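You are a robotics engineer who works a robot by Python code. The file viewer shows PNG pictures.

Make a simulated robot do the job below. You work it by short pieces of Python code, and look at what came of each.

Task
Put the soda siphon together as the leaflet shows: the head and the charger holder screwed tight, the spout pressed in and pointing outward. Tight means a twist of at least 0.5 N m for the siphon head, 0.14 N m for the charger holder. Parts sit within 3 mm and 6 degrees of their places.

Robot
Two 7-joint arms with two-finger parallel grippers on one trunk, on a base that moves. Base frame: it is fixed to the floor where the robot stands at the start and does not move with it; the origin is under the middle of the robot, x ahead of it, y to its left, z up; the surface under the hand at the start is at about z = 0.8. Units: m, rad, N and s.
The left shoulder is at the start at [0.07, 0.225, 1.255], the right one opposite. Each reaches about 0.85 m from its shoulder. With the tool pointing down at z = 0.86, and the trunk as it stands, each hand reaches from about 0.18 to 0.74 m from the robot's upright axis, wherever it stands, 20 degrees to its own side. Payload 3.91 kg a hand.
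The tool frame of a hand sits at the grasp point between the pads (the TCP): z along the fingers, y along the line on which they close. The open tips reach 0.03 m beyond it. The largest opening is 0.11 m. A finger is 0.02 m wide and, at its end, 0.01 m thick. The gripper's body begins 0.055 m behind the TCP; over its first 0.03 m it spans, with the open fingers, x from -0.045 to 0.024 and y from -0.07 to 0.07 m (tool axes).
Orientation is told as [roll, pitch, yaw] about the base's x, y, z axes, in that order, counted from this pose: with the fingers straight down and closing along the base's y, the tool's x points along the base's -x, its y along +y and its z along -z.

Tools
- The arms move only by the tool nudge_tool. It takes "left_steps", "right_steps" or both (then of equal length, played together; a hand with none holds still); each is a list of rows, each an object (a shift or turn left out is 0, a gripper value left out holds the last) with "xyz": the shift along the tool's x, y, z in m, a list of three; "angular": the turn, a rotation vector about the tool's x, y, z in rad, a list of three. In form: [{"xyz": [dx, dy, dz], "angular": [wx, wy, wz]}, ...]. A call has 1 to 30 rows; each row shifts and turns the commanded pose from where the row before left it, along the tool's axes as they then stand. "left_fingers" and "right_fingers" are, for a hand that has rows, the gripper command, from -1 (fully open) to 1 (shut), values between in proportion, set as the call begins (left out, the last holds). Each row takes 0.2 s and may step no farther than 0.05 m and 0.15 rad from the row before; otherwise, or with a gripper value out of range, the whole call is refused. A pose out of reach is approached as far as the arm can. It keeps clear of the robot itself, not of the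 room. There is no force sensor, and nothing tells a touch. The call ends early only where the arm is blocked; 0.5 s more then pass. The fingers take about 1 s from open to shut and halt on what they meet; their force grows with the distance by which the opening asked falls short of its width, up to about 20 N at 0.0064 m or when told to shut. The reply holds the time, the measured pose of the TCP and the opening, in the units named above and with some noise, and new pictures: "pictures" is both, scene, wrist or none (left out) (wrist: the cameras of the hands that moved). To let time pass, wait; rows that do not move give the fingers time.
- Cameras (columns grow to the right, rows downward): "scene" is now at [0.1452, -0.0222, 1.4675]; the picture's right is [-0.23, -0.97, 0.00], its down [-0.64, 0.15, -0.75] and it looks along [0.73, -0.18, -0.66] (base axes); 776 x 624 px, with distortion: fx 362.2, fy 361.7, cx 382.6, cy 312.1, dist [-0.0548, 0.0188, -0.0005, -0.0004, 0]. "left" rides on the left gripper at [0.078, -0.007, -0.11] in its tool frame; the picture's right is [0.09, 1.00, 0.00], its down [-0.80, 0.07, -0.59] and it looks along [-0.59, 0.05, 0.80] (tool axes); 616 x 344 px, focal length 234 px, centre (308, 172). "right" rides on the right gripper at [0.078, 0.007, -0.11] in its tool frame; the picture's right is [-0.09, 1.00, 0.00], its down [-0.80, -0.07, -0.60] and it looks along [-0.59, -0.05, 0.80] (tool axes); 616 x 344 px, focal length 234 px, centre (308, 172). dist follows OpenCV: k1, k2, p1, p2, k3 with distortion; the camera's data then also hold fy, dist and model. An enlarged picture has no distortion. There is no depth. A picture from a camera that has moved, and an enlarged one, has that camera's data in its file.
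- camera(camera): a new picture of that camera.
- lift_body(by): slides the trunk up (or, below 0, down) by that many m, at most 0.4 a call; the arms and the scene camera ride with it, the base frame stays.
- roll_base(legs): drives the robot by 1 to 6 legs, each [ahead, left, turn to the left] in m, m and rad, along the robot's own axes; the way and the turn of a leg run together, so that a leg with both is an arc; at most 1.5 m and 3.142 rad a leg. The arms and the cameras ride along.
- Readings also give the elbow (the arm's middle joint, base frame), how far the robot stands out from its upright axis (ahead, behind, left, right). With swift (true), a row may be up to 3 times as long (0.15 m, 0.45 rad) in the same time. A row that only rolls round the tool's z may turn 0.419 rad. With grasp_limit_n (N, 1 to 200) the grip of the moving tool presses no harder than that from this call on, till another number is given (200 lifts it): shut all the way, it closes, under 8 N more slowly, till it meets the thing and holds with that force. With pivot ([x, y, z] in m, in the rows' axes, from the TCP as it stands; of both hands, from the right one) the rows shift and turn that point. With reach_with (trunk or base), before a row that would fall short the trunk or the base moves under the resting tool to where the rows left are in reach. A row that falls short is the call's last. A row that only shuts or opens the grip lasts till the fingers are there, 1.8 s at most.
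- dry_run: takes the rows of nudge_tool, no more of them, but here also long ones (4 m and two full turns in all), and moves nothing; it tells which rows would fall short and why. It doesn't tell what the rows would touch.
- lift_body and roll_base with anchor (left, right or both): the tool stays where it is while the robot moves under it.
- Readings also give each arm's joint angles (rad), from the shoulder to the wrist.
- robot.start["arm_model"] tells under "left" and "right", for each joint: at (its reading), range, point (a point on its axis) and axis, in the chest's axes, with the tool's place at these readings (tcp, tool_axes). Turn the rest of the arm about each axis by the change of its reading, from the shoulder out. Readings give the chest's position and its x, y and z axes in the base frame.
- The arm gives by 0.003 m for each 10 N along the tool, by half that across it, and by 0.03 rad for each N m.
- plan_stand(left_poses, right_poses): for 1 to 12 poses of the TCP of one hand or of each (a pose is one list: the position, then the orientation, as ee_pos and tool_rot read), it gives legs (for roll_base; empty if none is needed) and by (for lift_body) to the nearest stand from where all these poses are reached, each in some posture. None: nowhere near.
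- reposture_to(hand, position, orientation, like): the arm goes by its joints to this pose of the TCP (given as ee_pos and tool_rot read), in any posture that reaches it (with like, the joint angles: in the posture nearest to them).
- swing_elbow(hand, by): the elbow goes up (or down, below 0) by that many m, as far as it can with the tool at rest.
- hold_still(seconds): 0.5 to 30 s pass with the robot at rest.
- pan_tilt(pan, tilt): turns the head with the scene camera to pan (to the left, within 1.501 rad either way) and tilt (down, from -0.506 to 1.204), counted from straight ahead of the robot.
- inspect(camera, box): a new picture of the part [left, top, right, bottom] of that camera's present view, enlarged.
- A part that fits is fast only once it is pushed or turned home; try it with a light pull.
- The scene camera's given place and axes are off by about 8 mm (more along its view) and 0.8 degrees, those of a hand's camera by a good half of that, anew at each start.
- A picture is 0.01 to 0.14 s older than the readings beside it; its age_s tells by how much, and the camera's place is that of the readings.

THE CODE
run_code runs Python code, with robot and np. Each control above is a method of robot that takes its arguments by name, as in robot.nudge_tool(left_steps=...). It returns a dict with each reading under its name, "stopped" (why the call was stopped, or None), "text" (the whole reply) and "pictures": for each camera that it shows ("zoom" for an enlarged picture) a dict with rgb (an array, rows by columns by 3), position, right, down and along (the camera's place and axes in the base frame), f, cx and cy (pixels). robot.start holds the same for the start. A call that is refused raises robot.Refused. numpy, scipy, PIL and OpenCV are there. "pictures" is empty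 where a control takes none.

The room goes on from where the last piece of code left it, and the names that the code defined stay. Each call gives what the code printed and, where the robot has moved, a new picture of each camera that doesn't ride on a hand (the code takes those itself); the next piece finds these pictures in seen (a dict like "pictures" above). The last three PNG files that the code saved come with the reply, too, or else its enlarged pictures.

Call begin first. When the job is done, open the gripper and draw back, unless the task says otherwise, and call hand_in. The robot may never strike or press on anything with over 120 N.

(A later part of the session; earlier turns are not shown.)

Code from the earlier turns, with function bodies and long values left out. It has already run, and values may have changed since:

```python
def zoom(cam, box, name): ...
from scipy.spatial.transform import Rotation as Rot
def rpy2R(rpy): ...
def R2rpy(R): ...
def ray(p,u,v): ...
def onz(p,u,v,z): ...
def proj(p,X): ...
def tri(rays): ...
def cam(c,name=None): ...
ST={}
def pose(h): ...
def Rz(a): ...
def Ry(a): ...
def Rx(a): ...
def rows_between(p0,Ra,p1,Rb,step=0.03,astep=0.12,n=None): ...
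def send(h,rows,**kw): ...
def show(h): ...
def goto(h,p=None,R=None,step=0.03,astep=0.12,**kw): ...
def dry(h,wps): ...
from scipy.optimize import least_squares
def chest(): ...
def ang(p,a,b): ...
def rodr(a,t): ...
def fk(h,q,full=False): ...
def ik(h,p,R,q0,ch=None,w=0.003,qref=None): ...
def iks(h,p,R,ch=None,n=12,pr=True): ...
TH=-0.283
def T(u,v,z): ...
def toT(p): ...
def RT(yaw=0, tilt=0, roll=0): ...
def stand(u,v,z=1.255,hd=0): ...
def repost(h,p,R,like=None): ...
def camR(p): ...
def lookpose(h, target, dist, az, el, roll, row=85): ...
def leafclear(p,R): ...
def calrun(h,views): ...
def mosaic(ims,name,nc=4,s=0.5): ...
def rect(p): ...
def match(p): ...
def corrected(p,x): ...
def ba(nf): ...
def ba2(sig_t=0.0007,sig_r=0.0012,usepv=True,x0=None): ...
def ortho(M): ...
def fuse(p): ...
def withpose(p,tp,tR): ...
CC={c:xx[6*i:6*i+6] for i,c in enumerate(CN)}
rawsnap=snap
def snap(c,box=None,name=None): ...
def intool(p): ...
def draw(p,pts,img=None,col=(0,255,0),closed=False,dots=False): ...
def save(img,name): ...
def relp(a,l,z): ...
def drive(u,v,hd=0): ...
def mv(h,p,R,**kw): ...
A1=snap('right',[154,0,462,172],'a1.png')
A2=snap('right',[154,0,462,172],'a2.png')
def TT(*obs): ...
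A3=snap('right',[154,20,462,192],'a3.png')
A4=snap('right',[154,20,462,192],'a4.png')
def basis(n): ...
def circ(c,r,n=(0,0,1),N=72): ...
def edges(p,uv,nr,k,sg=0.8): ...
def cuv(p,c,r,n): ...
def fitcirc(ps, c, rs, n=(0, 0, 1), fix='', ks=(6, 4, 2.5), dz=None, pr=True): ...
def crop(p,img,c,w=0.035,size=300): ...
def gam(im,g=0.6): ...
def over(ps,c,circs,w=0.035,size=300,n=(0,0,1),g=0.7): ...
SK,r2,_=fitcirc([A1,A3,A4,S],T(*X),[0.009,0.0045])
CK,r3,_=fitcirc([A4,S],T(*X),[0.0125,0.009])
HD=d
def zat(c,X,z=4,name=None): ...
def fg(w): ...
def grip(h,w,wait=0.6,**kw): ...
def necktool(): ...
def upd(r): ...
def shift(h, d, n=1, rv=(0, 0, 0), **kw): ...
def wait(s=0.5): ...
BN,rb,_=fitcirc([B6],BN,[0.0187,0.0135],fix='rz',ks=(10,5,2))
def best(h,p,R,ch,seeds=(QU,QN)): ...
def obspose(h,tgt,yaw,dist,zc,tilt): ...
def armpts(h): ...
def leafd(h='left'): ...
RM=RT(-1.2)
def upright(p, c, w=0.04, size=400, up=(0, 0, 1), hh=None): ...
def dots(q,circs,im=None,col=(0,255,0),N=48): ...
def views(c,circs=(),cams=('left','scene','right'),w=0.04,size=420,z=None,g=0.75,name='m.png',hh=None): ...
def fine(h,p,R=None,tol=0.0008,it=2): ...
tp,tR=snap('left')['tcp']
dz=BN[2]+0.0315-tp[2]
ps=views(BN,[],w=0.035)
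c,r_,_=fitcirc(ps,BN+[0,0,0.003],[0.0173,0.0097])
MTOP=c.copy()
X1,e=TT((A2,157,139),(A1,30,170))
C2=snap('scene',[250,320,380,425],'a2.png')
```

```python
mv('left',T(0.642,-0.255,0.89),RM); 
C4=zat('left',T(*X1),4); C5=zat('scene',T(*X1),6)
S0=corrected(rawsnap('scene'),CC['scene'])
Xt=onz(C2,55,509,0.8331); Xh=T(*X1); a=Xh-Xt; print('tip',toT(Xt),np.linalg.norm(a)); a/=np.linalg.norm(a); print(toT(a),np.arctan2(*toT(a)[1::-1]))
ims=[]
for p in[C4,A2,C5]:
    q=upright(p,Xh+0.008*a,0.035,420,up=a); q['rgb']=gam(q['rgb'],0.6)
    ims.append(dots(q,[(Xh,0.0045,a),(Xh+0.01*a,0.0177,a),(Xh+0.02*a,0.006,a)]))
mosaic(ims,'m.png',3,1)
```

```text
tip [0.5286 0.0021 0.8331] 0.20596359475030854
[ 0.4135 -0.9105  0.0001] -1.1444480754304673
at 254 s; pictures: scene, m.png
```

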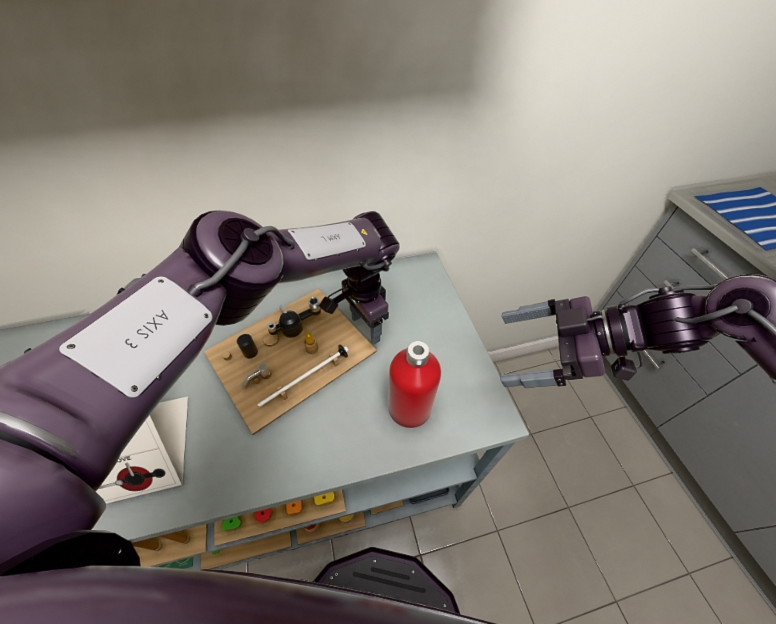

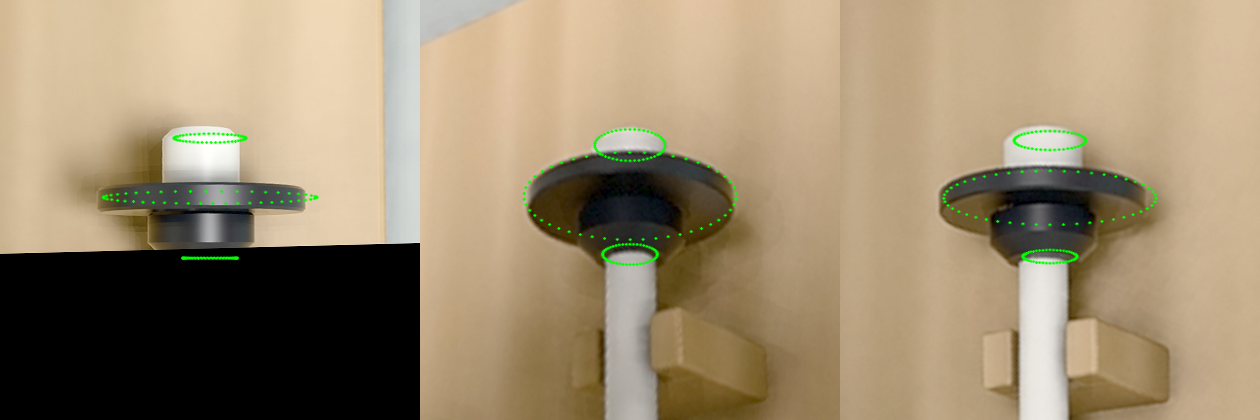

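```python
for yaw in[-1.15,-1.5,-1.9]:
    for z in[1.28,1.16,1.045]:
        R=RT(yaw,np.pi/2); p=BN*[1,1,0]+[0,0,z]-R@[0,0,0.015]
        q,e,el=ik('left',p,R,ST['left_joint angles']); print(yaw,z,np.round(q,2),round(e,4),np.round(toT(el),2))
```

```text
-1.15 1.28 [ 1.31  1.15 -1.7   2.43  0.38 -0.52  1.16] 0.0002 [0.42 0.23 1.32]
-1.15 1.16 [ 0.91  1.02 -1.73  2.22  0.67 -0.28  0.84] 0.0001 [0.41 0.21 1.25]
-1.15 1.045 [ 0.66  0.86 -1.7   1.91  0.77 -0.05  0.78] 0.0 [0.39 0.19 1.19]
-1.5 1.28 [ 1.37  1.23 -1.66  2.28  0.16  0.02  1.34] 0.0001 [0.41 0.25 1.33]
-1.5 1.16 [ 1.05  1.12 -1.7   2.1   0.36  0.14  1.08] 0.0 [0.41 0.23 1.28]
-1.5 1.045 [ 0.81  0.94 -1.7   1.81  0.49  0.31  0.96] 0.0 [0.41 0.2  1.22]
-1.9 1.28 [ 1.13  1.12 -1.27  2.01 -0.13  0.58  1.32] 0.0002 [0.42 0.23 1.3 ]
-1.9 1.16 [ 1.13  1.04 -1.63  1.85  0.11  0.65  1.15] 0.0 [0.43 0.21 1.28]
-1.9 1.045 [ 0.91  0.88 -1.63  1.58  0.16  0.77  0.99] 0.0 [0.42 0.18 1.23]
at 254 s; pictures: none, as the robot has not moved
```

```python
qs=[upright(p,Xh+0.008*a,0.035,420,up=a) for p in[C4,A2,C5]]
X,e=TT((qs[0],201.5,198),(qs[1],209.5,197),(qs[2],202,197)); print(X,e)
FL=T(*X); RA=a.copy()
a=FL-Xt; a[2]=0; a/=np.linalg.norm(a); yawR=float(np.arctan2(*toT(a)[1::-1])); print(yawR)
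RR_=RT(yawR)
G=FL+a*(0.002+0.0013+0.010)+[0,0,0.015]
mv('left',G+[0,0,0.04],RR_,left_fingers=fg(0.045)); fine('left',G+[0,0,0.02],RR_); fine('left',G,RR_)
def views2(c,up,cams,w=0.035,circs=(),name='m.png',g=0.6,size=420):
    ims=[];ps=[]
    for cn in cams:
        p=zat(cn,c,6 if cn=='scene' else 3); q=upright(p,c,w,size,up=up); q['rgb']=gam(q['rgb'],g); ims.append(dots(q,circs)); ps.append(p)
    mosaic(ims,name,len(ims),1); return ps
ps=views2(FL,a,('left','scene'),circs=[(FL,0.0175,a)])
```

```text
[ 0.6191 -0.1944  0.8326] [0.5 0.7 0.5]
-1.1389294803305143
left off [ 0.1 -0.2  0.8] [-0.     0.001 -0.   ]
left off [0.3 0.2 1. ] [ 0.001  0.    -0.   ]
at 260 s; pictures: scene, m.png
```

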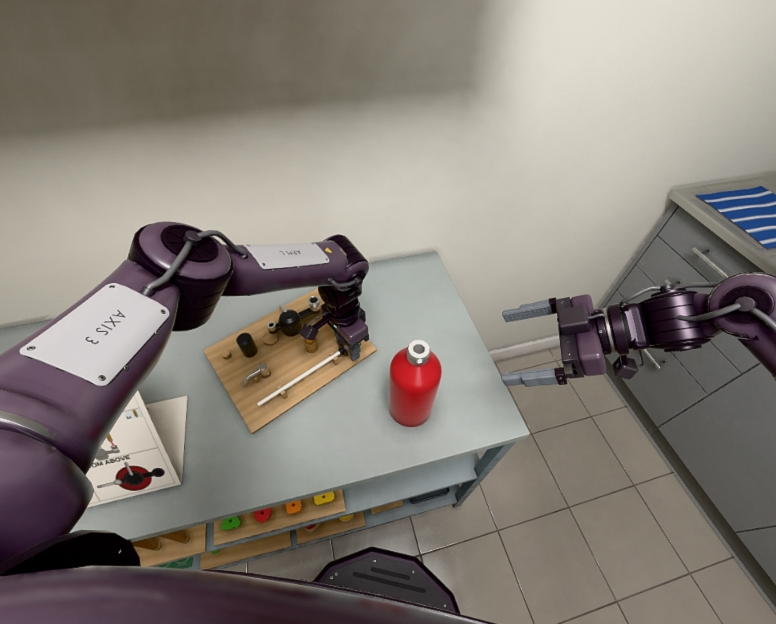

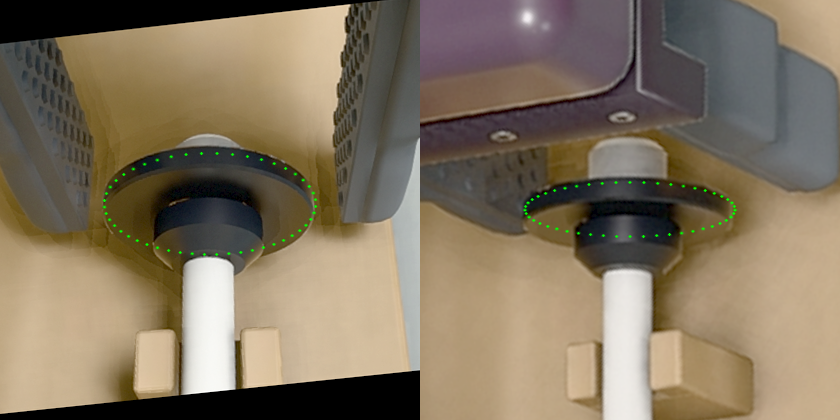

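```python
g=grip('left',0,wait=1.5,grasp_limit_n=4)
ps=views2(FL,a,('left','scene'),circs=[(FL,0.0175,a)])
```

```text
gap 0.0122
at 264 s; pictures: scene, m.png
```

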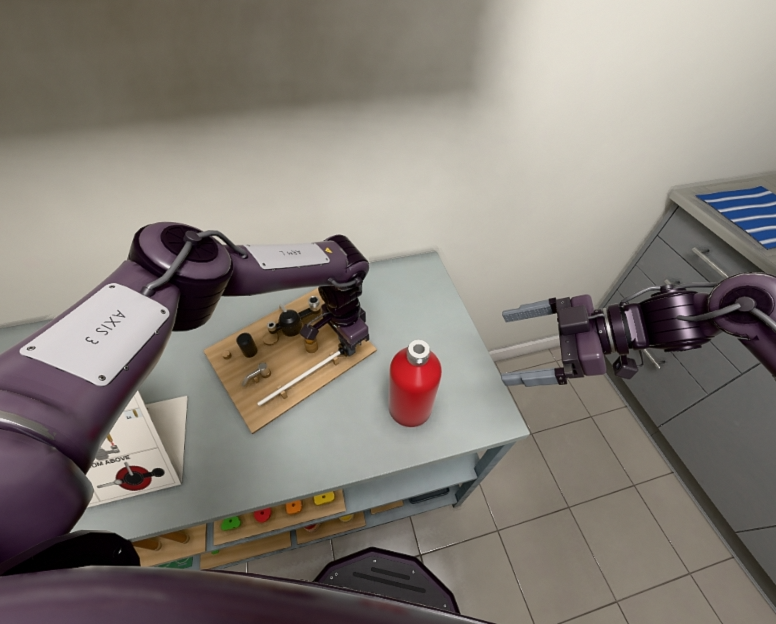

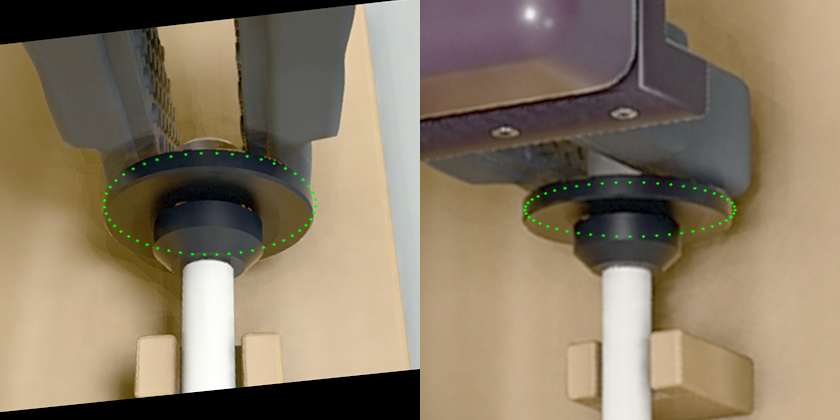

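```python
g=grip('left',0,wait=1.0,grasp_limit_n=16)
shift('left',[0,0,0.02],n=6); wait(1); print(ST['left_finger_gap'])
C6=snap('scene',[250,320,380,425]); im=draw(C6,[Xt+[0,0,0.02],FL+[0,0,0.02]]); save(im,'a1.png')
snap('left',[154,0,462,172],'a2.png');
```

```text
gap 0.0117
0.0117
at 268 s; pictures: scene, a1.png, a2.png
```

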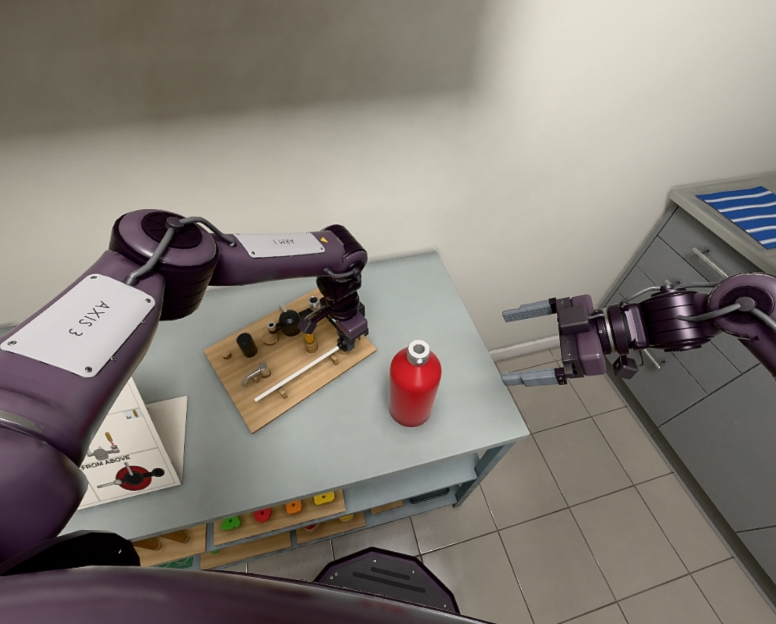

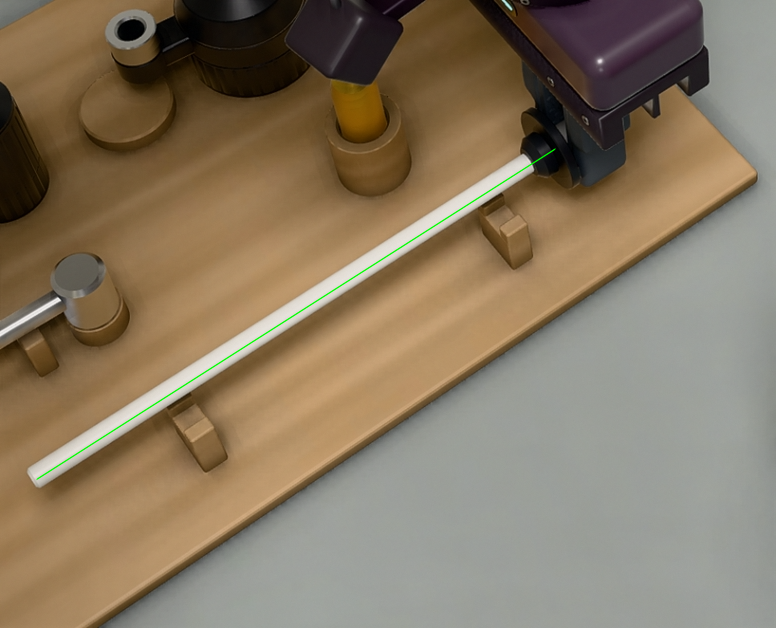

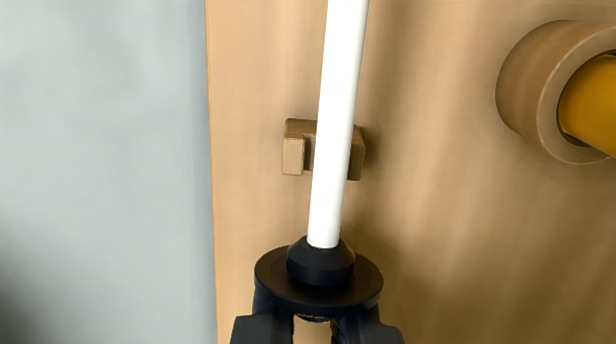

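```python
mv('left',T(0.61,-0.19,0.95),RR_,step=0.02)
mv('left',T(0.56,-0.18,1.12),RR_,step=0.025)
RH=RT(-1.5,np.pi/2)
r=dry('left',[(T(0.53,-0.22,1.22),RT(-1.3,0.8)),(T(0.48,-0.26,1.29),RH)])
mv('left',T(0.53,-0.22,1.22),RT(-1.3,0.8),step=0.02,astep=0.08); mv('left',T(0.48,-0.26,1.29),RH,step=0.02,astep=0.08); show('left')
upd(robot.pan_tilt(pan=0.3,tilt=0.2)); SH=snap('scene',None,'a1.png'); upd(robot.pan_tilt(pan=0.1,tilt=0.8));
```

```text
every row is in reach
left pos [ 0.3885 -0.382   1.289 ] rot [ 0.784 -1.569 -2.568] gap 0.0117 q [1.66, 1.36, -1.929, 2.29, 0.195, 0.138, 1.401] elbow [0.4436, 0.1576, 1.3546]
at 281 s; pictures: scene, a1.png
```

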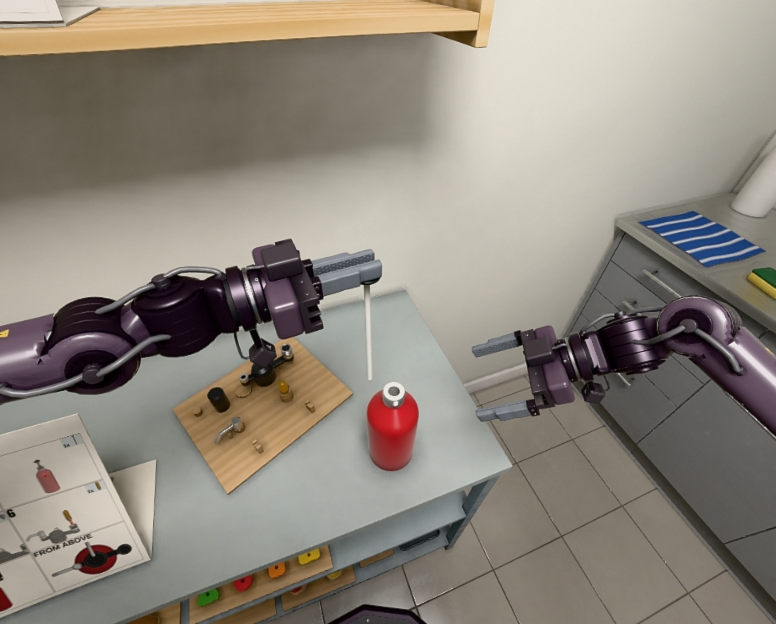

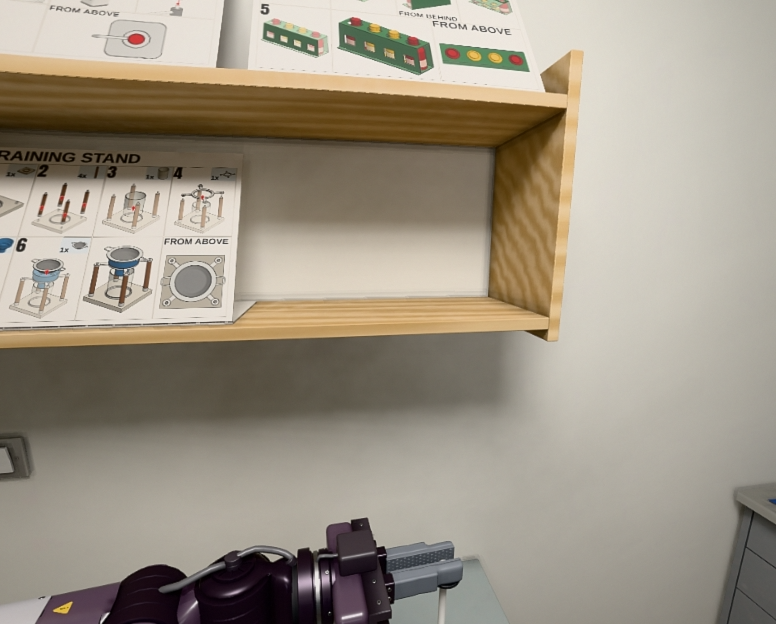

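```python
o,d=ray(SH,300,339); o=toT(o); d=toT(d); print('shelf edge',o+d*(0.695-o[0])/d[0])
FT=np.array([0.0133,0,0.015]); TIP=np.array([0.0133+0.216,0,0.015])
mv('left',MTOP+[0,0,0.02]-RH@TIP,RH,step=0.012); fine('left',MTOP+[0,0,0.015]-RH@TIP,RH)
tp,tR=snap('left')['tcp']; tip=tp+tR@TIP; fl=tp+tR@FT
ps=views(MTOP+[0,0,0.01],[(tip,0.0041),(MTOP,0.0097)],cams=('scene','right'),w=0.035,name='a1.png')
pf=views(fl,[(fl,0.0175)],cams=('left','scene','right'),w=0.035,name='a2.png')
snap('right',None,'a3.png');
```

```text
shelf edge [ 0.695  -0.1223  1.4788]
left off [0.4 1.  0.4] [ 0.004  0.    -0.001]
at 283 s; pictures: scene, a1.png, a2.png, a3.png
```

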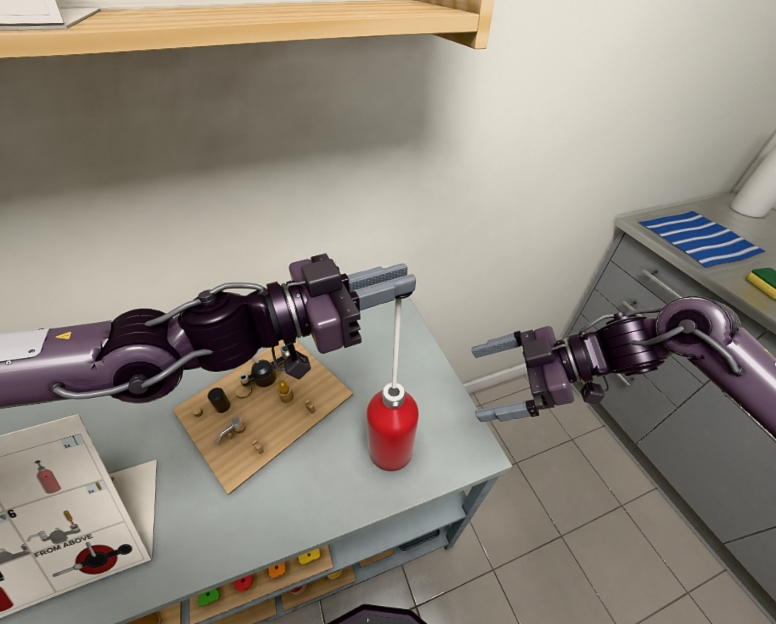

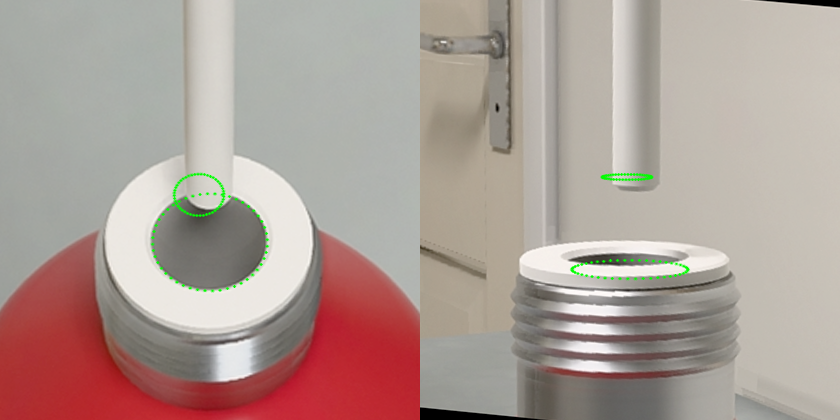

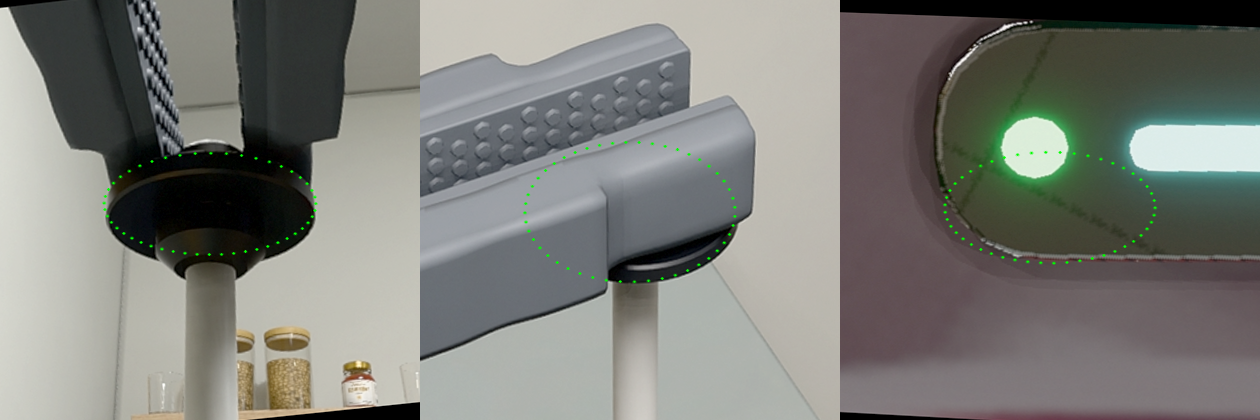

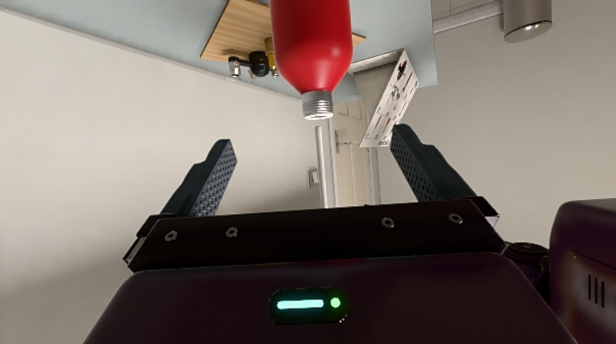

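```python
shift('left',T(-0.001,0.0004,-0.11),n=14); 
ps=views(MTOP+[0,0,0.01],[],cams=('left','scene','right'),w=0.035,name='a1.png'); show('left')
tp,tR=snap('left')['tcp']; fl=tp+tR@FT
shift('left',[0,0,MTOP[2]+0.017-fl[2]],n=16); wait(); show('left')
ps=views(MTOP+[0,0,0.01],[],cams=('left','scene','right'),w=0.035,name='a2.png')
```

```text
left pos [ 0.3605 -0.4116  1.164 ] rot [ 0.037 -1.567 -1.82 ] gap 0.0117 q [1.438, 1.068, -2.14, 2.115, 0.541, 0.094, 1.175] elbow [0.472, 0.0875, 1.3187]
left pos [ 0.36   -0.4108  1.0588] rot [-0.016 -1.567 -1.77 ] gap 0.0117 q [1.187, 0.897, -2.164, 1.848, 0.735, 0.199, 1.11] elbow [0.4744, 0.044, 1.2678]
at 291 s; pictures: scene, a1.png, a2.png
```

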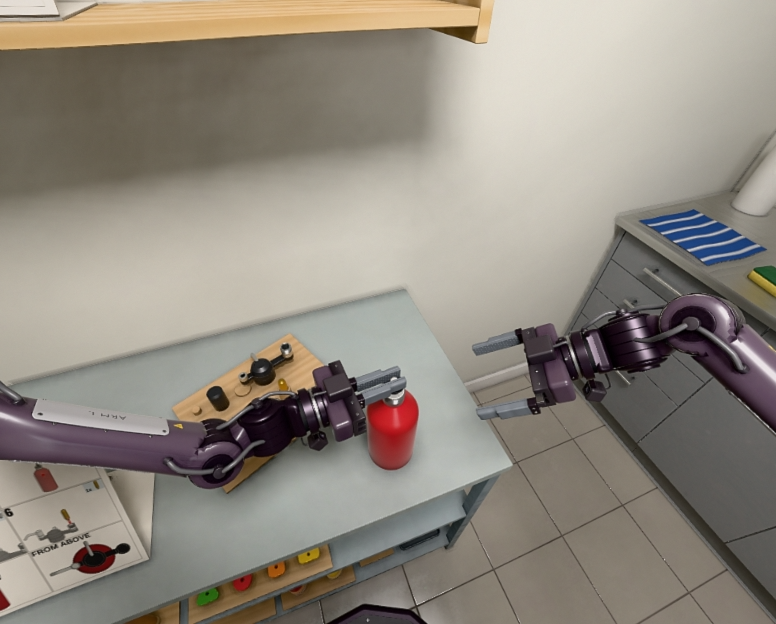

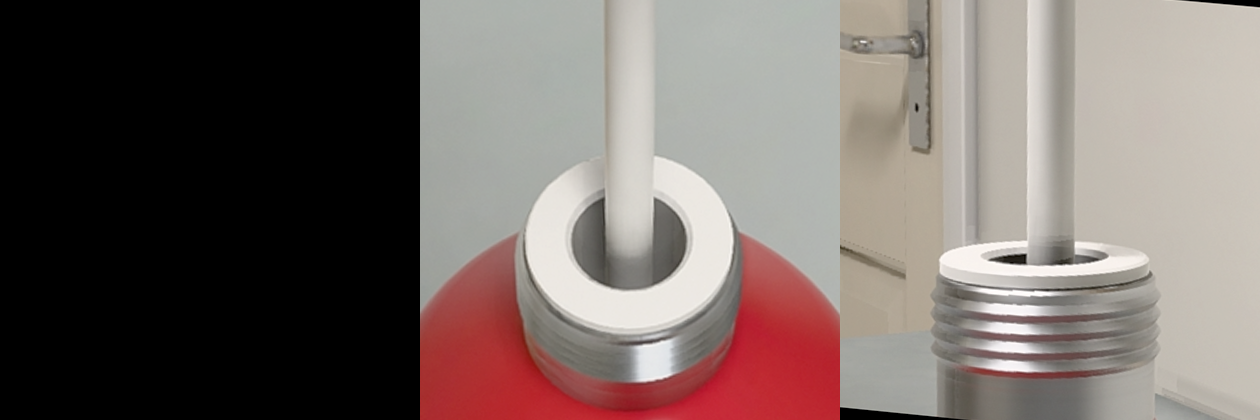

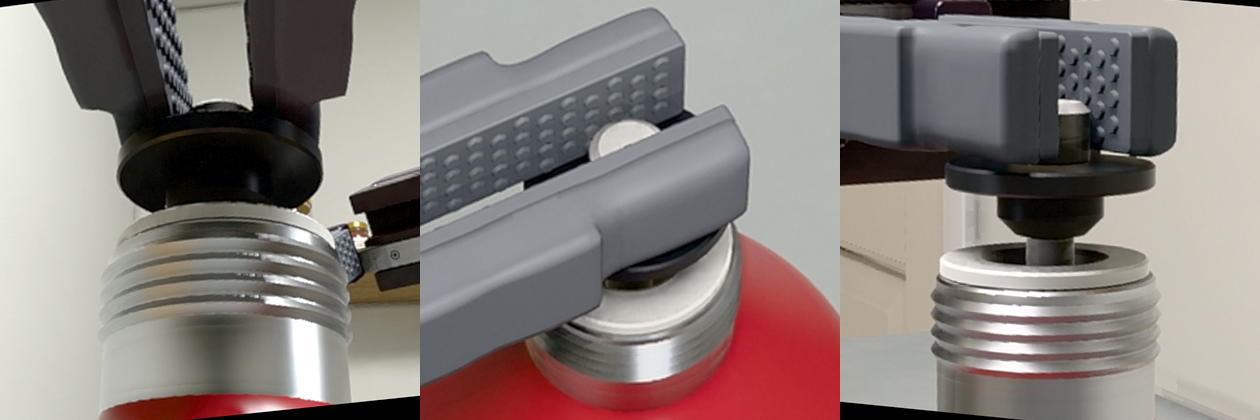

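```python
shift('left',T(-0.0007,0.0001,-0.004),n=2); shift('left',[0,0,-0.0073],n=4); wait()
ps=views(MTOP+[0,0,0.005],[],cams=('left','scene','right'),w=0.035,name='a2.png')
```

```text
at 293 s; pictures: scene, a2.png
```

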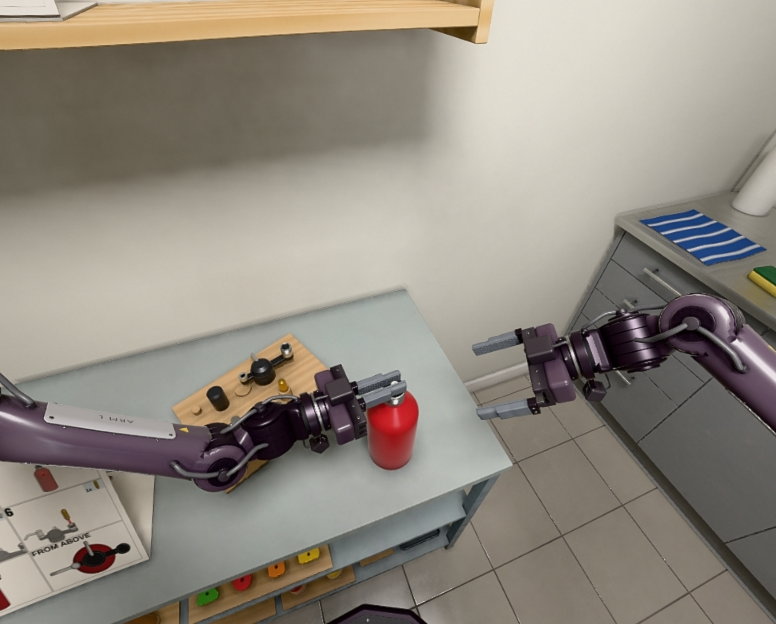

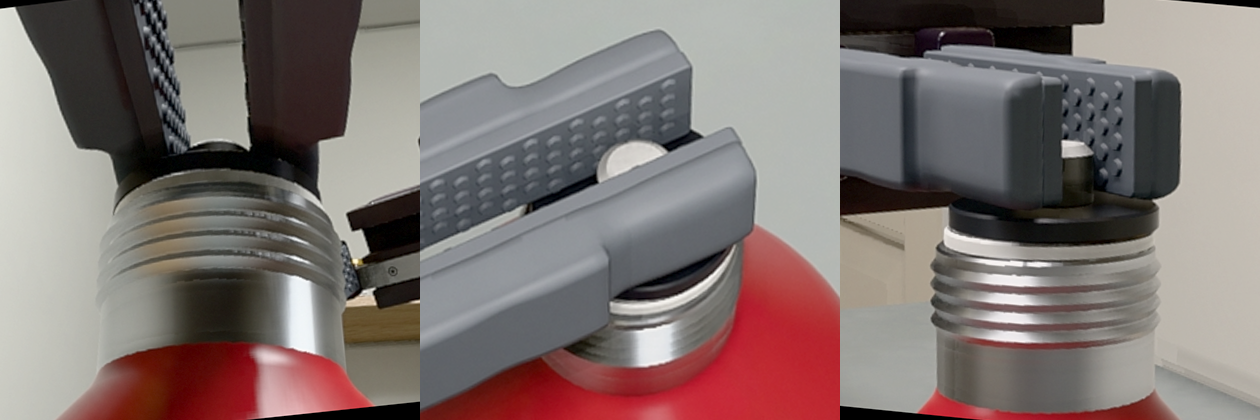

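```python
shift('left',T(-0.001,0.0006,0),n=2); wait()
ps=views(MTOP+[0,0,0.005],[],cams=('left','scene','right'),w=0.035,name='a1.png')
grip('left',0.04)
shift('left',[0,0,0.02],n=2); shift('left',T(0,0.09,0.03),n=4)
ps=views(MTOP+[0,0,0.005],[],cams=('left','scene','right'),w=0.035,name='a2.png')
```

```text
gap 0.04
at 298 s; pictures: scene, a1.png, a2.png
```

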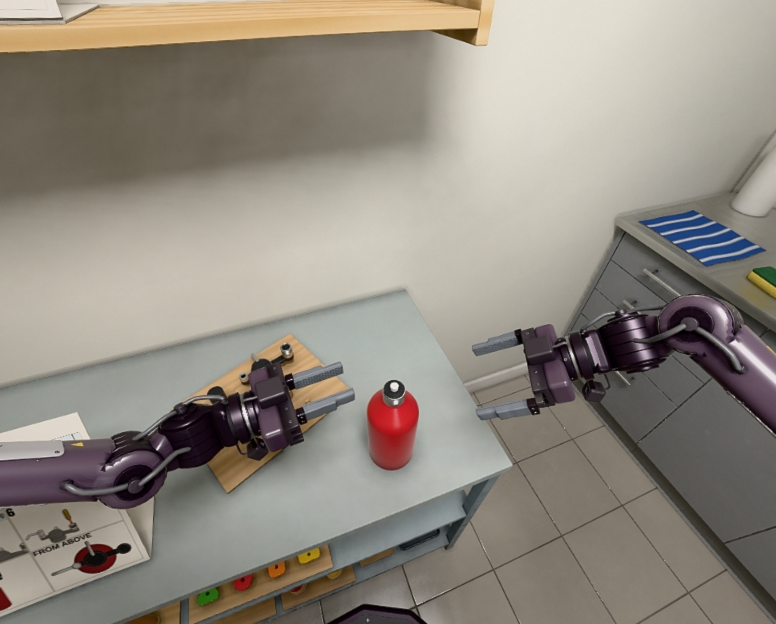

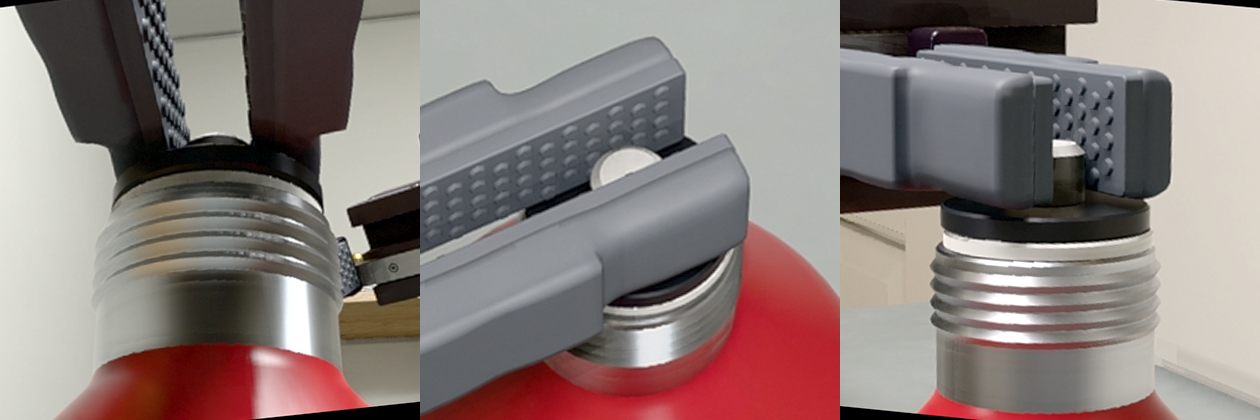

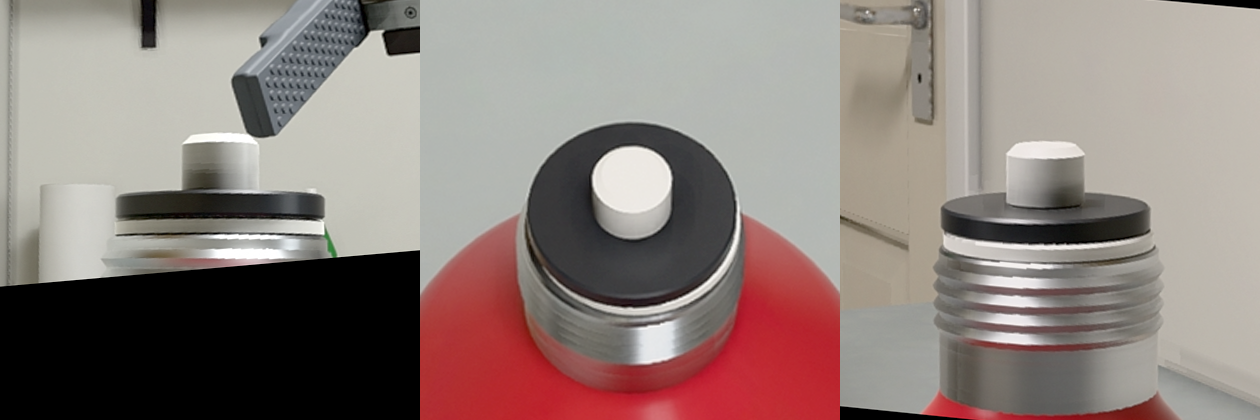

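```python
mv('left',T(0.52,-0.17,1.14),RT(-1.5,0.8)); mv('left',T(0.58,-0.12,1.10),RT(-1.7,0)); show('left')
upd(robot.lift_body(by=-0.08)); print(ST['chest position']); show('right')
yawH=float(np.arctan2(*toT(HD)[1::-1])); print(np.degrees(yawH))
yawG=yawH+np.radians(90-41-90); RG=RT(yawG); print(yawG)
HC=SK+0.044*HD; HC[2]=0.8075
mv('left',HC+[0,0,0.14],RG,left_fingers=fg(0.075)); show('left'); print(leafd())
H1=zat('left',HC+[0,0,0.04],2.2,'a1.png'); H2=zat('scene',HC+[0,0,0.04],6,'a2.png')
```

```text
left pos [ 0.5241 -0.2766  1.0996] rot [-0.001  0.001 -1.982] gap 0.04 q [1.948, 0.784, -2.056, 1.696, -1.326, 0.234, 1.196] elbow [0.4794, 0.005, 1.4287]
[-0.0126, -0.1261, 1.2753]
right pos [ 0.2551 -0.5439  1.0057] rot [ 0.013 -1.003  0.808] gap 0.1095 q [0.689, 0.92, -0.695, 1.676, -1.204, 0.391, 0.564] elbow [-0.17, -0.5998, 1.1389]
-70.46679148453278
-1.9454625180390748
left pos [ 0.6765 -0.281   0.9473] rot [ 0.    -0.002 -2.225] gap 0.0747 q [1.712, 0.525, -2.234, 0.901, -1.154, 0.456, 0.511] elbow [0.4775, -0.0781, 1.2976]
0.26
at 306 s; pictures: scene, a1.png, a2.png
```

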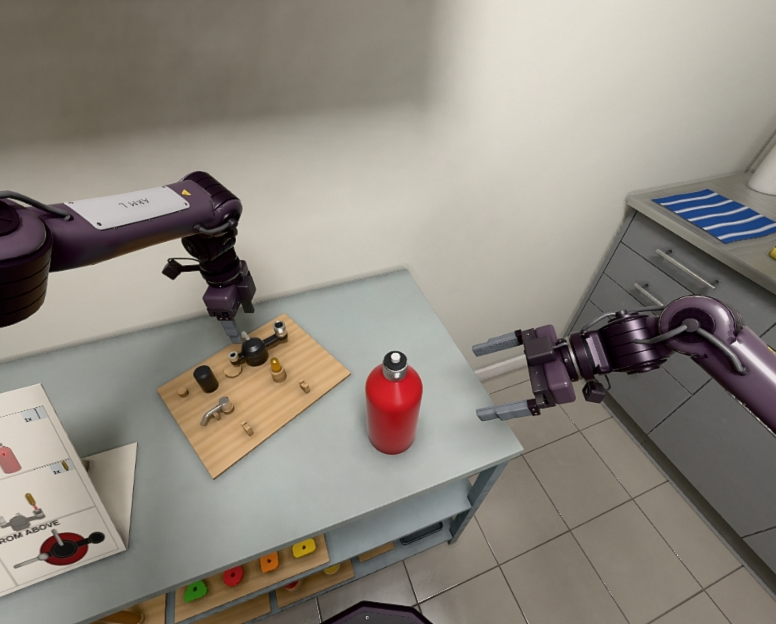

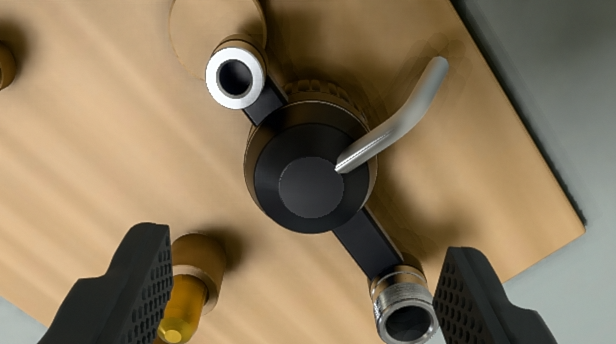

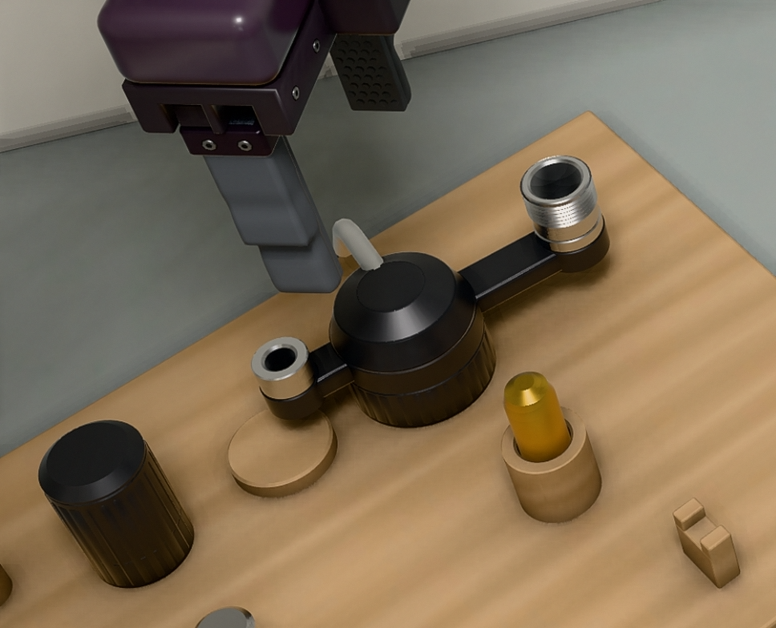

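```python
X,e=TT((H1,311,187),(H2,392,287),(A4,306,188),(A3,75,184)); print(X,e)
HT,r_,_=fitcirc([H1,H2,A4,A3],T(*X),[0.0117],ks=(3,2,1.5))
c2,r2,_=fitcirc([H1,H2,A4,A3],HT-[0,0,0.007],[0.0212],ks=(4,2,1.5))
SK,r2,_=fitcirc([A1,A3,A4,H1,H2],SK,[0.0099,0.0052],ks=(4,2))
CK,r3,_=fitcirc([A4,H1,H2],CK,[0.0094],ks=(4,2))
print('SK-HT',toT(SK-HT),np.linalg.norm((SK-HT)[:2]),'CK-HT',toT(CK-HT),np.linalg.norm((CK-HT)[:2]))
print('lever',TT((H1,440,62),(A4,315,243)),TT((H1,402,122),(H2,343,224)))
def hz(z): return np.r_[HT[:2],z]
prof=[(hz(0.8075),0.0245),(hz(0.829),0.026),(hz(0.8415),0.026),(hz(c2[2]),0.0212),(HT,0.0117),(CK,0.014),(CK-[0,0,0.014],0.0142),(CK-[0,0,0.028],0.0135),(SK,0.0099),(SK-[0,0,0.012],0.0099)]
ims=[]
for p in[H2,A2]:
    q=upright(p,hz(0.84)+0.012*HD,0.08,900,hh=560); q['rgb']=gam(q['rgb'],0.5); ims.append(dots(q,prof))
mosaic(ims,'m.png',1,1)
```

```text
[ 0.7296 -0.0827  0.861 ] [0.7 0.5 0.7 0.9]
  fit c [ 0.7297 -0.0823  0.8613] r [0.0121] n [0. 0. 1.] med 0.31 251
  fit c [ 0.7295 -0.0822  0.8557] r [0.0215] n [0. 0. 1.] med 0.41 260
  fit c [ 0.7147 -0.0402  0.8545] r [0.0098 0.0052] n [0. 0. 1.] med 0.47 709
  fit c [ 0.7536 -0.1478  0.8703] r [0.0094] n [0. 0. 1.] med 0.48 216
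SK-HT [-0.015   0.0421 -0.0068] 0.04469452634414256 CK-HT [ 0.0239 -0.0656  0.009 ] 0.06980511522678402
lever (array([ 0.7866, -0.0608,  0.8394]), array([2.7, 2.7])) (array([ 0.7663, -0.0686,  0.8619]), array([0.6, 0.6]))
at 306 s; pictures: m.png
```

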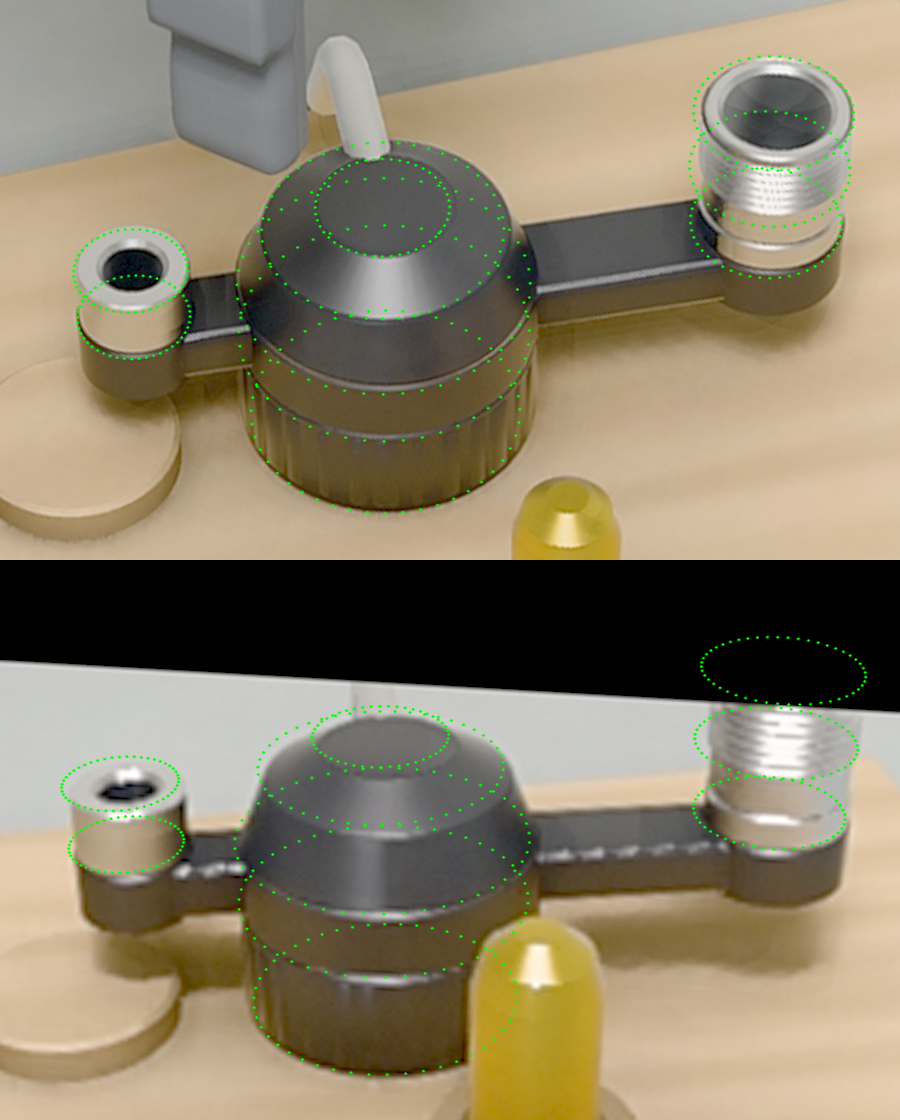

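```python
HB=hz(0.8075)
fine('left',hz(0.91),RG); grip('left',0.066)
fine('left',hz(0.875),RG); fine('left',hz(0.849),RG); show('left')
ps=views(hz(0.84),[(HT,0.012)],cams=('left','scene'),w=0.07,size=600,g=0.6)
c,_,_=fitcirc(ps[:1],HT,[0.0121,0.0215],dz=[0,-0.0056],fix='zr',ks=(8,4,2)); print('in tool',ps[0]['tcp'][1].T@(c-ps[0]['tcp'][0]))
```

```text
left off [ 0.5 -0.3  0.5] [-0.001  0.005  0.004]
gap 0.0667
left off [1.  0.8 0.4] [-0.002  0.002 -0.007]
left off [-0.4 -0.5  1. ] [-0.003 -0.004  0.001]
left pos [ 0.6771 -0.284   0.8498] rot [ 0.005 -0.001 -2.228] gap 0.0667 q [1.45, 0.424, -2.166, 0.644, -1.047, 0.421, 0.449] elbow [0.4657, -0.1051, 1.2321]
  fit c [ 0.7306 -0.0807  0.8613] r [0.0121 0.0215] n [0. 0. 1.] med 0.27 120
in tool [ 0.0023  0.0005 -0.0113]
at 315 s; pictures: scene, m.png
```

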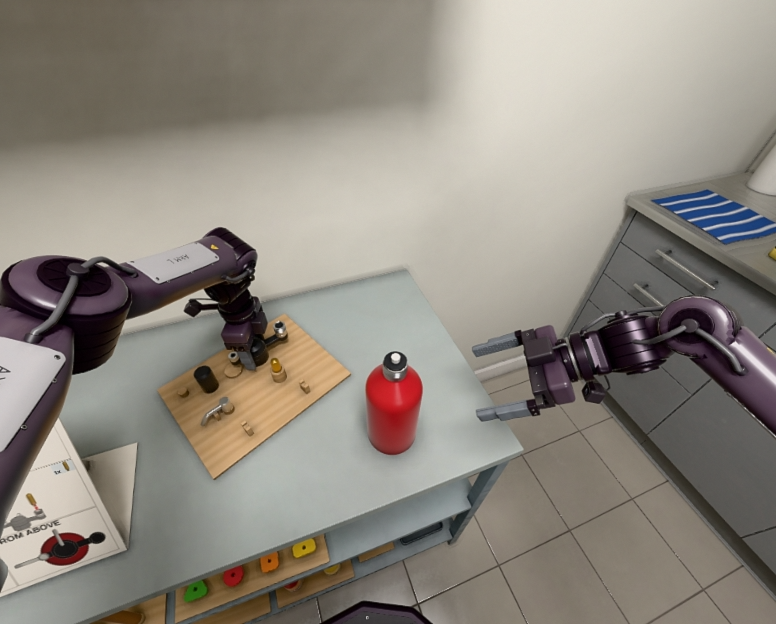

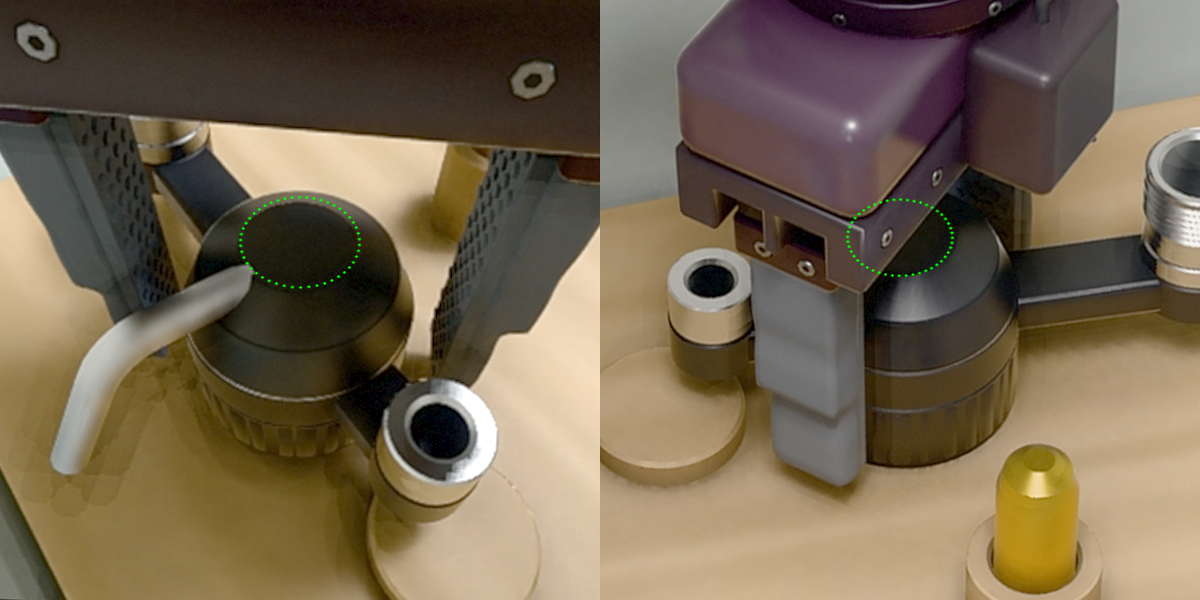

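```python
HEAD=[((0,0,0.0538),0.0121,'all'),((0,0,0.0482),0.0215,'all'),((-0.0447,0,0.047),0.0099,'all'),((-0.0447,0,0.0465),0.0052,'all'),((0.0698,0,0.0628),0.0094,'all')]
def fitmodel(ps,model,p0,R0_,free=(0,1,2,5),ks=(8,5,3,2),pr=True):
    x=np.zeros(6); free=list(free)
    def un(x): return p0+x[:3], Rot.from_rotvec(x[3:]).as_matrix()@R0_
    for k in ks:
        pp,RR=un(x); obs=[]
        for p in ps:
            for c,r,vis in model:
                L=circ(c,r); P=L@RR.T+pp; uv=proj(p,P); t=np.roll(uv,-1,0)-np.roll(uv,1,0); t/=np.linalg.norm(t,axis=1)[:,None]; nr=np.c_[t[:,1],-t[:,0]]
                e,ok=edges(p,uv,nr,k); cw=RR@c+pp; fac=((P-cw)*(p['position']-P)).sum(1)
                if vis=='near': ok&=fac>0
                if vis=='far': ok&=fac<0
                obs.append((p,L[ok],e[ok],nr[ok]))
        def f(y):
            z=x.copy(); z[free]=y; pp,RR=un(z)
            return np.concatenate([((proj(p,L@RR.T+pp)-e)*nr).sum(1) for p,L,e,nr in obs if len(L)])
        s=least_squares(f,x[free],loss='cauchy',f_scale=k/5,x_scale=0.001); x[free]=s.x
    if pr: print('  med',round(float(np.median(np.abs(s.fun))),2),len(s.fun))
    return un(x)
def mdots(q,model,pp,RR,im=None): return dots(q,[(RR@c+pp,r,RR[:,2]) for c,r,v in model],im)
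RHd=Rz(TH+yawH)
pL=snap('left',[185,90,431,228]); pp,RR=fitmodel([pL],HEAD[:4],HB,RHd); tp,tR=pL['tcp']
print(toT(pp),'in tool',tR.T@(pp-tp),np.degrees(np.arctan2(*(tR.T@RR[:,0])[1::-1])))
pp6,RR6=fitmodel([pL],HEAD[:4],pp,RR,free=range(6)); print('in tool',tR.T@(pp6+RR6@[0,0,0.04]-tp),tR.T@RR6[:,2])
q=dict(pL); q['rgb']=gam(pL['rgb'],0.6); save(mdots(q,HEAD,pp,RR),'m.png')
```

```text
med 0.46 244
[ 0.7303 -0.0823  0.8061] in tool [0.0007 0.0005 0.044 ] 138.56742817513623
  med 0.31 242
in tool [0.0008 0.0006 0.0039] [-0.0068  0.0159 -0.9999]
at 315 s; pictures: m.png
```

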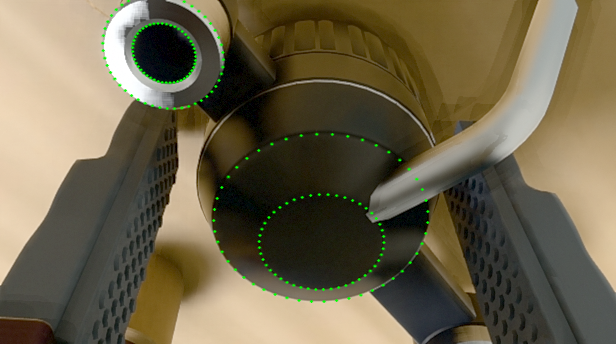

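```python
send('left',[{'xyz':[0.001,0.0005,0.001]}]); wait()
grip('left',0,wait=1.2,grasp_limit_n=6); grip('left',0,wait=0.6,grasp_limit_n=200)
def headintool(name='m.png',p0=None):
    pL=intool(snap('left',[185,90,431,228]))
    pp,RR=fitmodel([pL],HEAD[:4],*(p0 or HIT),free=range(6))
    print('axis at band',pp+RR@[0,0,0.03],'up',RR[:,2],'yaw',np.degrees(np.arctan2(RR[1,0],RR[0,0])))
    q=dict(pL); q['rgb']=gam(pL['rgb'],0.6)
    if name: save(mdots(q,HEAD,pp,RR),name)
    return pp,RR
HIT=(np.array([0,0,0.043]),tR.T@RR)
HIT=headintool('a1.png')
shift('left',[0,0,0.04],n=8); wait(); HIT=headintool('a2.png'); print(ST['left_finger_gap'])
zat('scene',hz(0.86),5,'a3.png');
```

```text
gap 0.0539
gap 0.0535
  med 0.3 237
axis at band [ 0.0007 -0.0001  0.0128] up [-0.0081  0.0113 -0.9999] yaw 138.7843282572034
  med 0.3 235
axis at band [ 0.0007 -0.0001  0.0128] up [-0.0036  0.0163 -0.9999] yaw 138.68411468732944
0.0535
at 322 s; pictures: scene, a1.png, a2.png, a3.png
```

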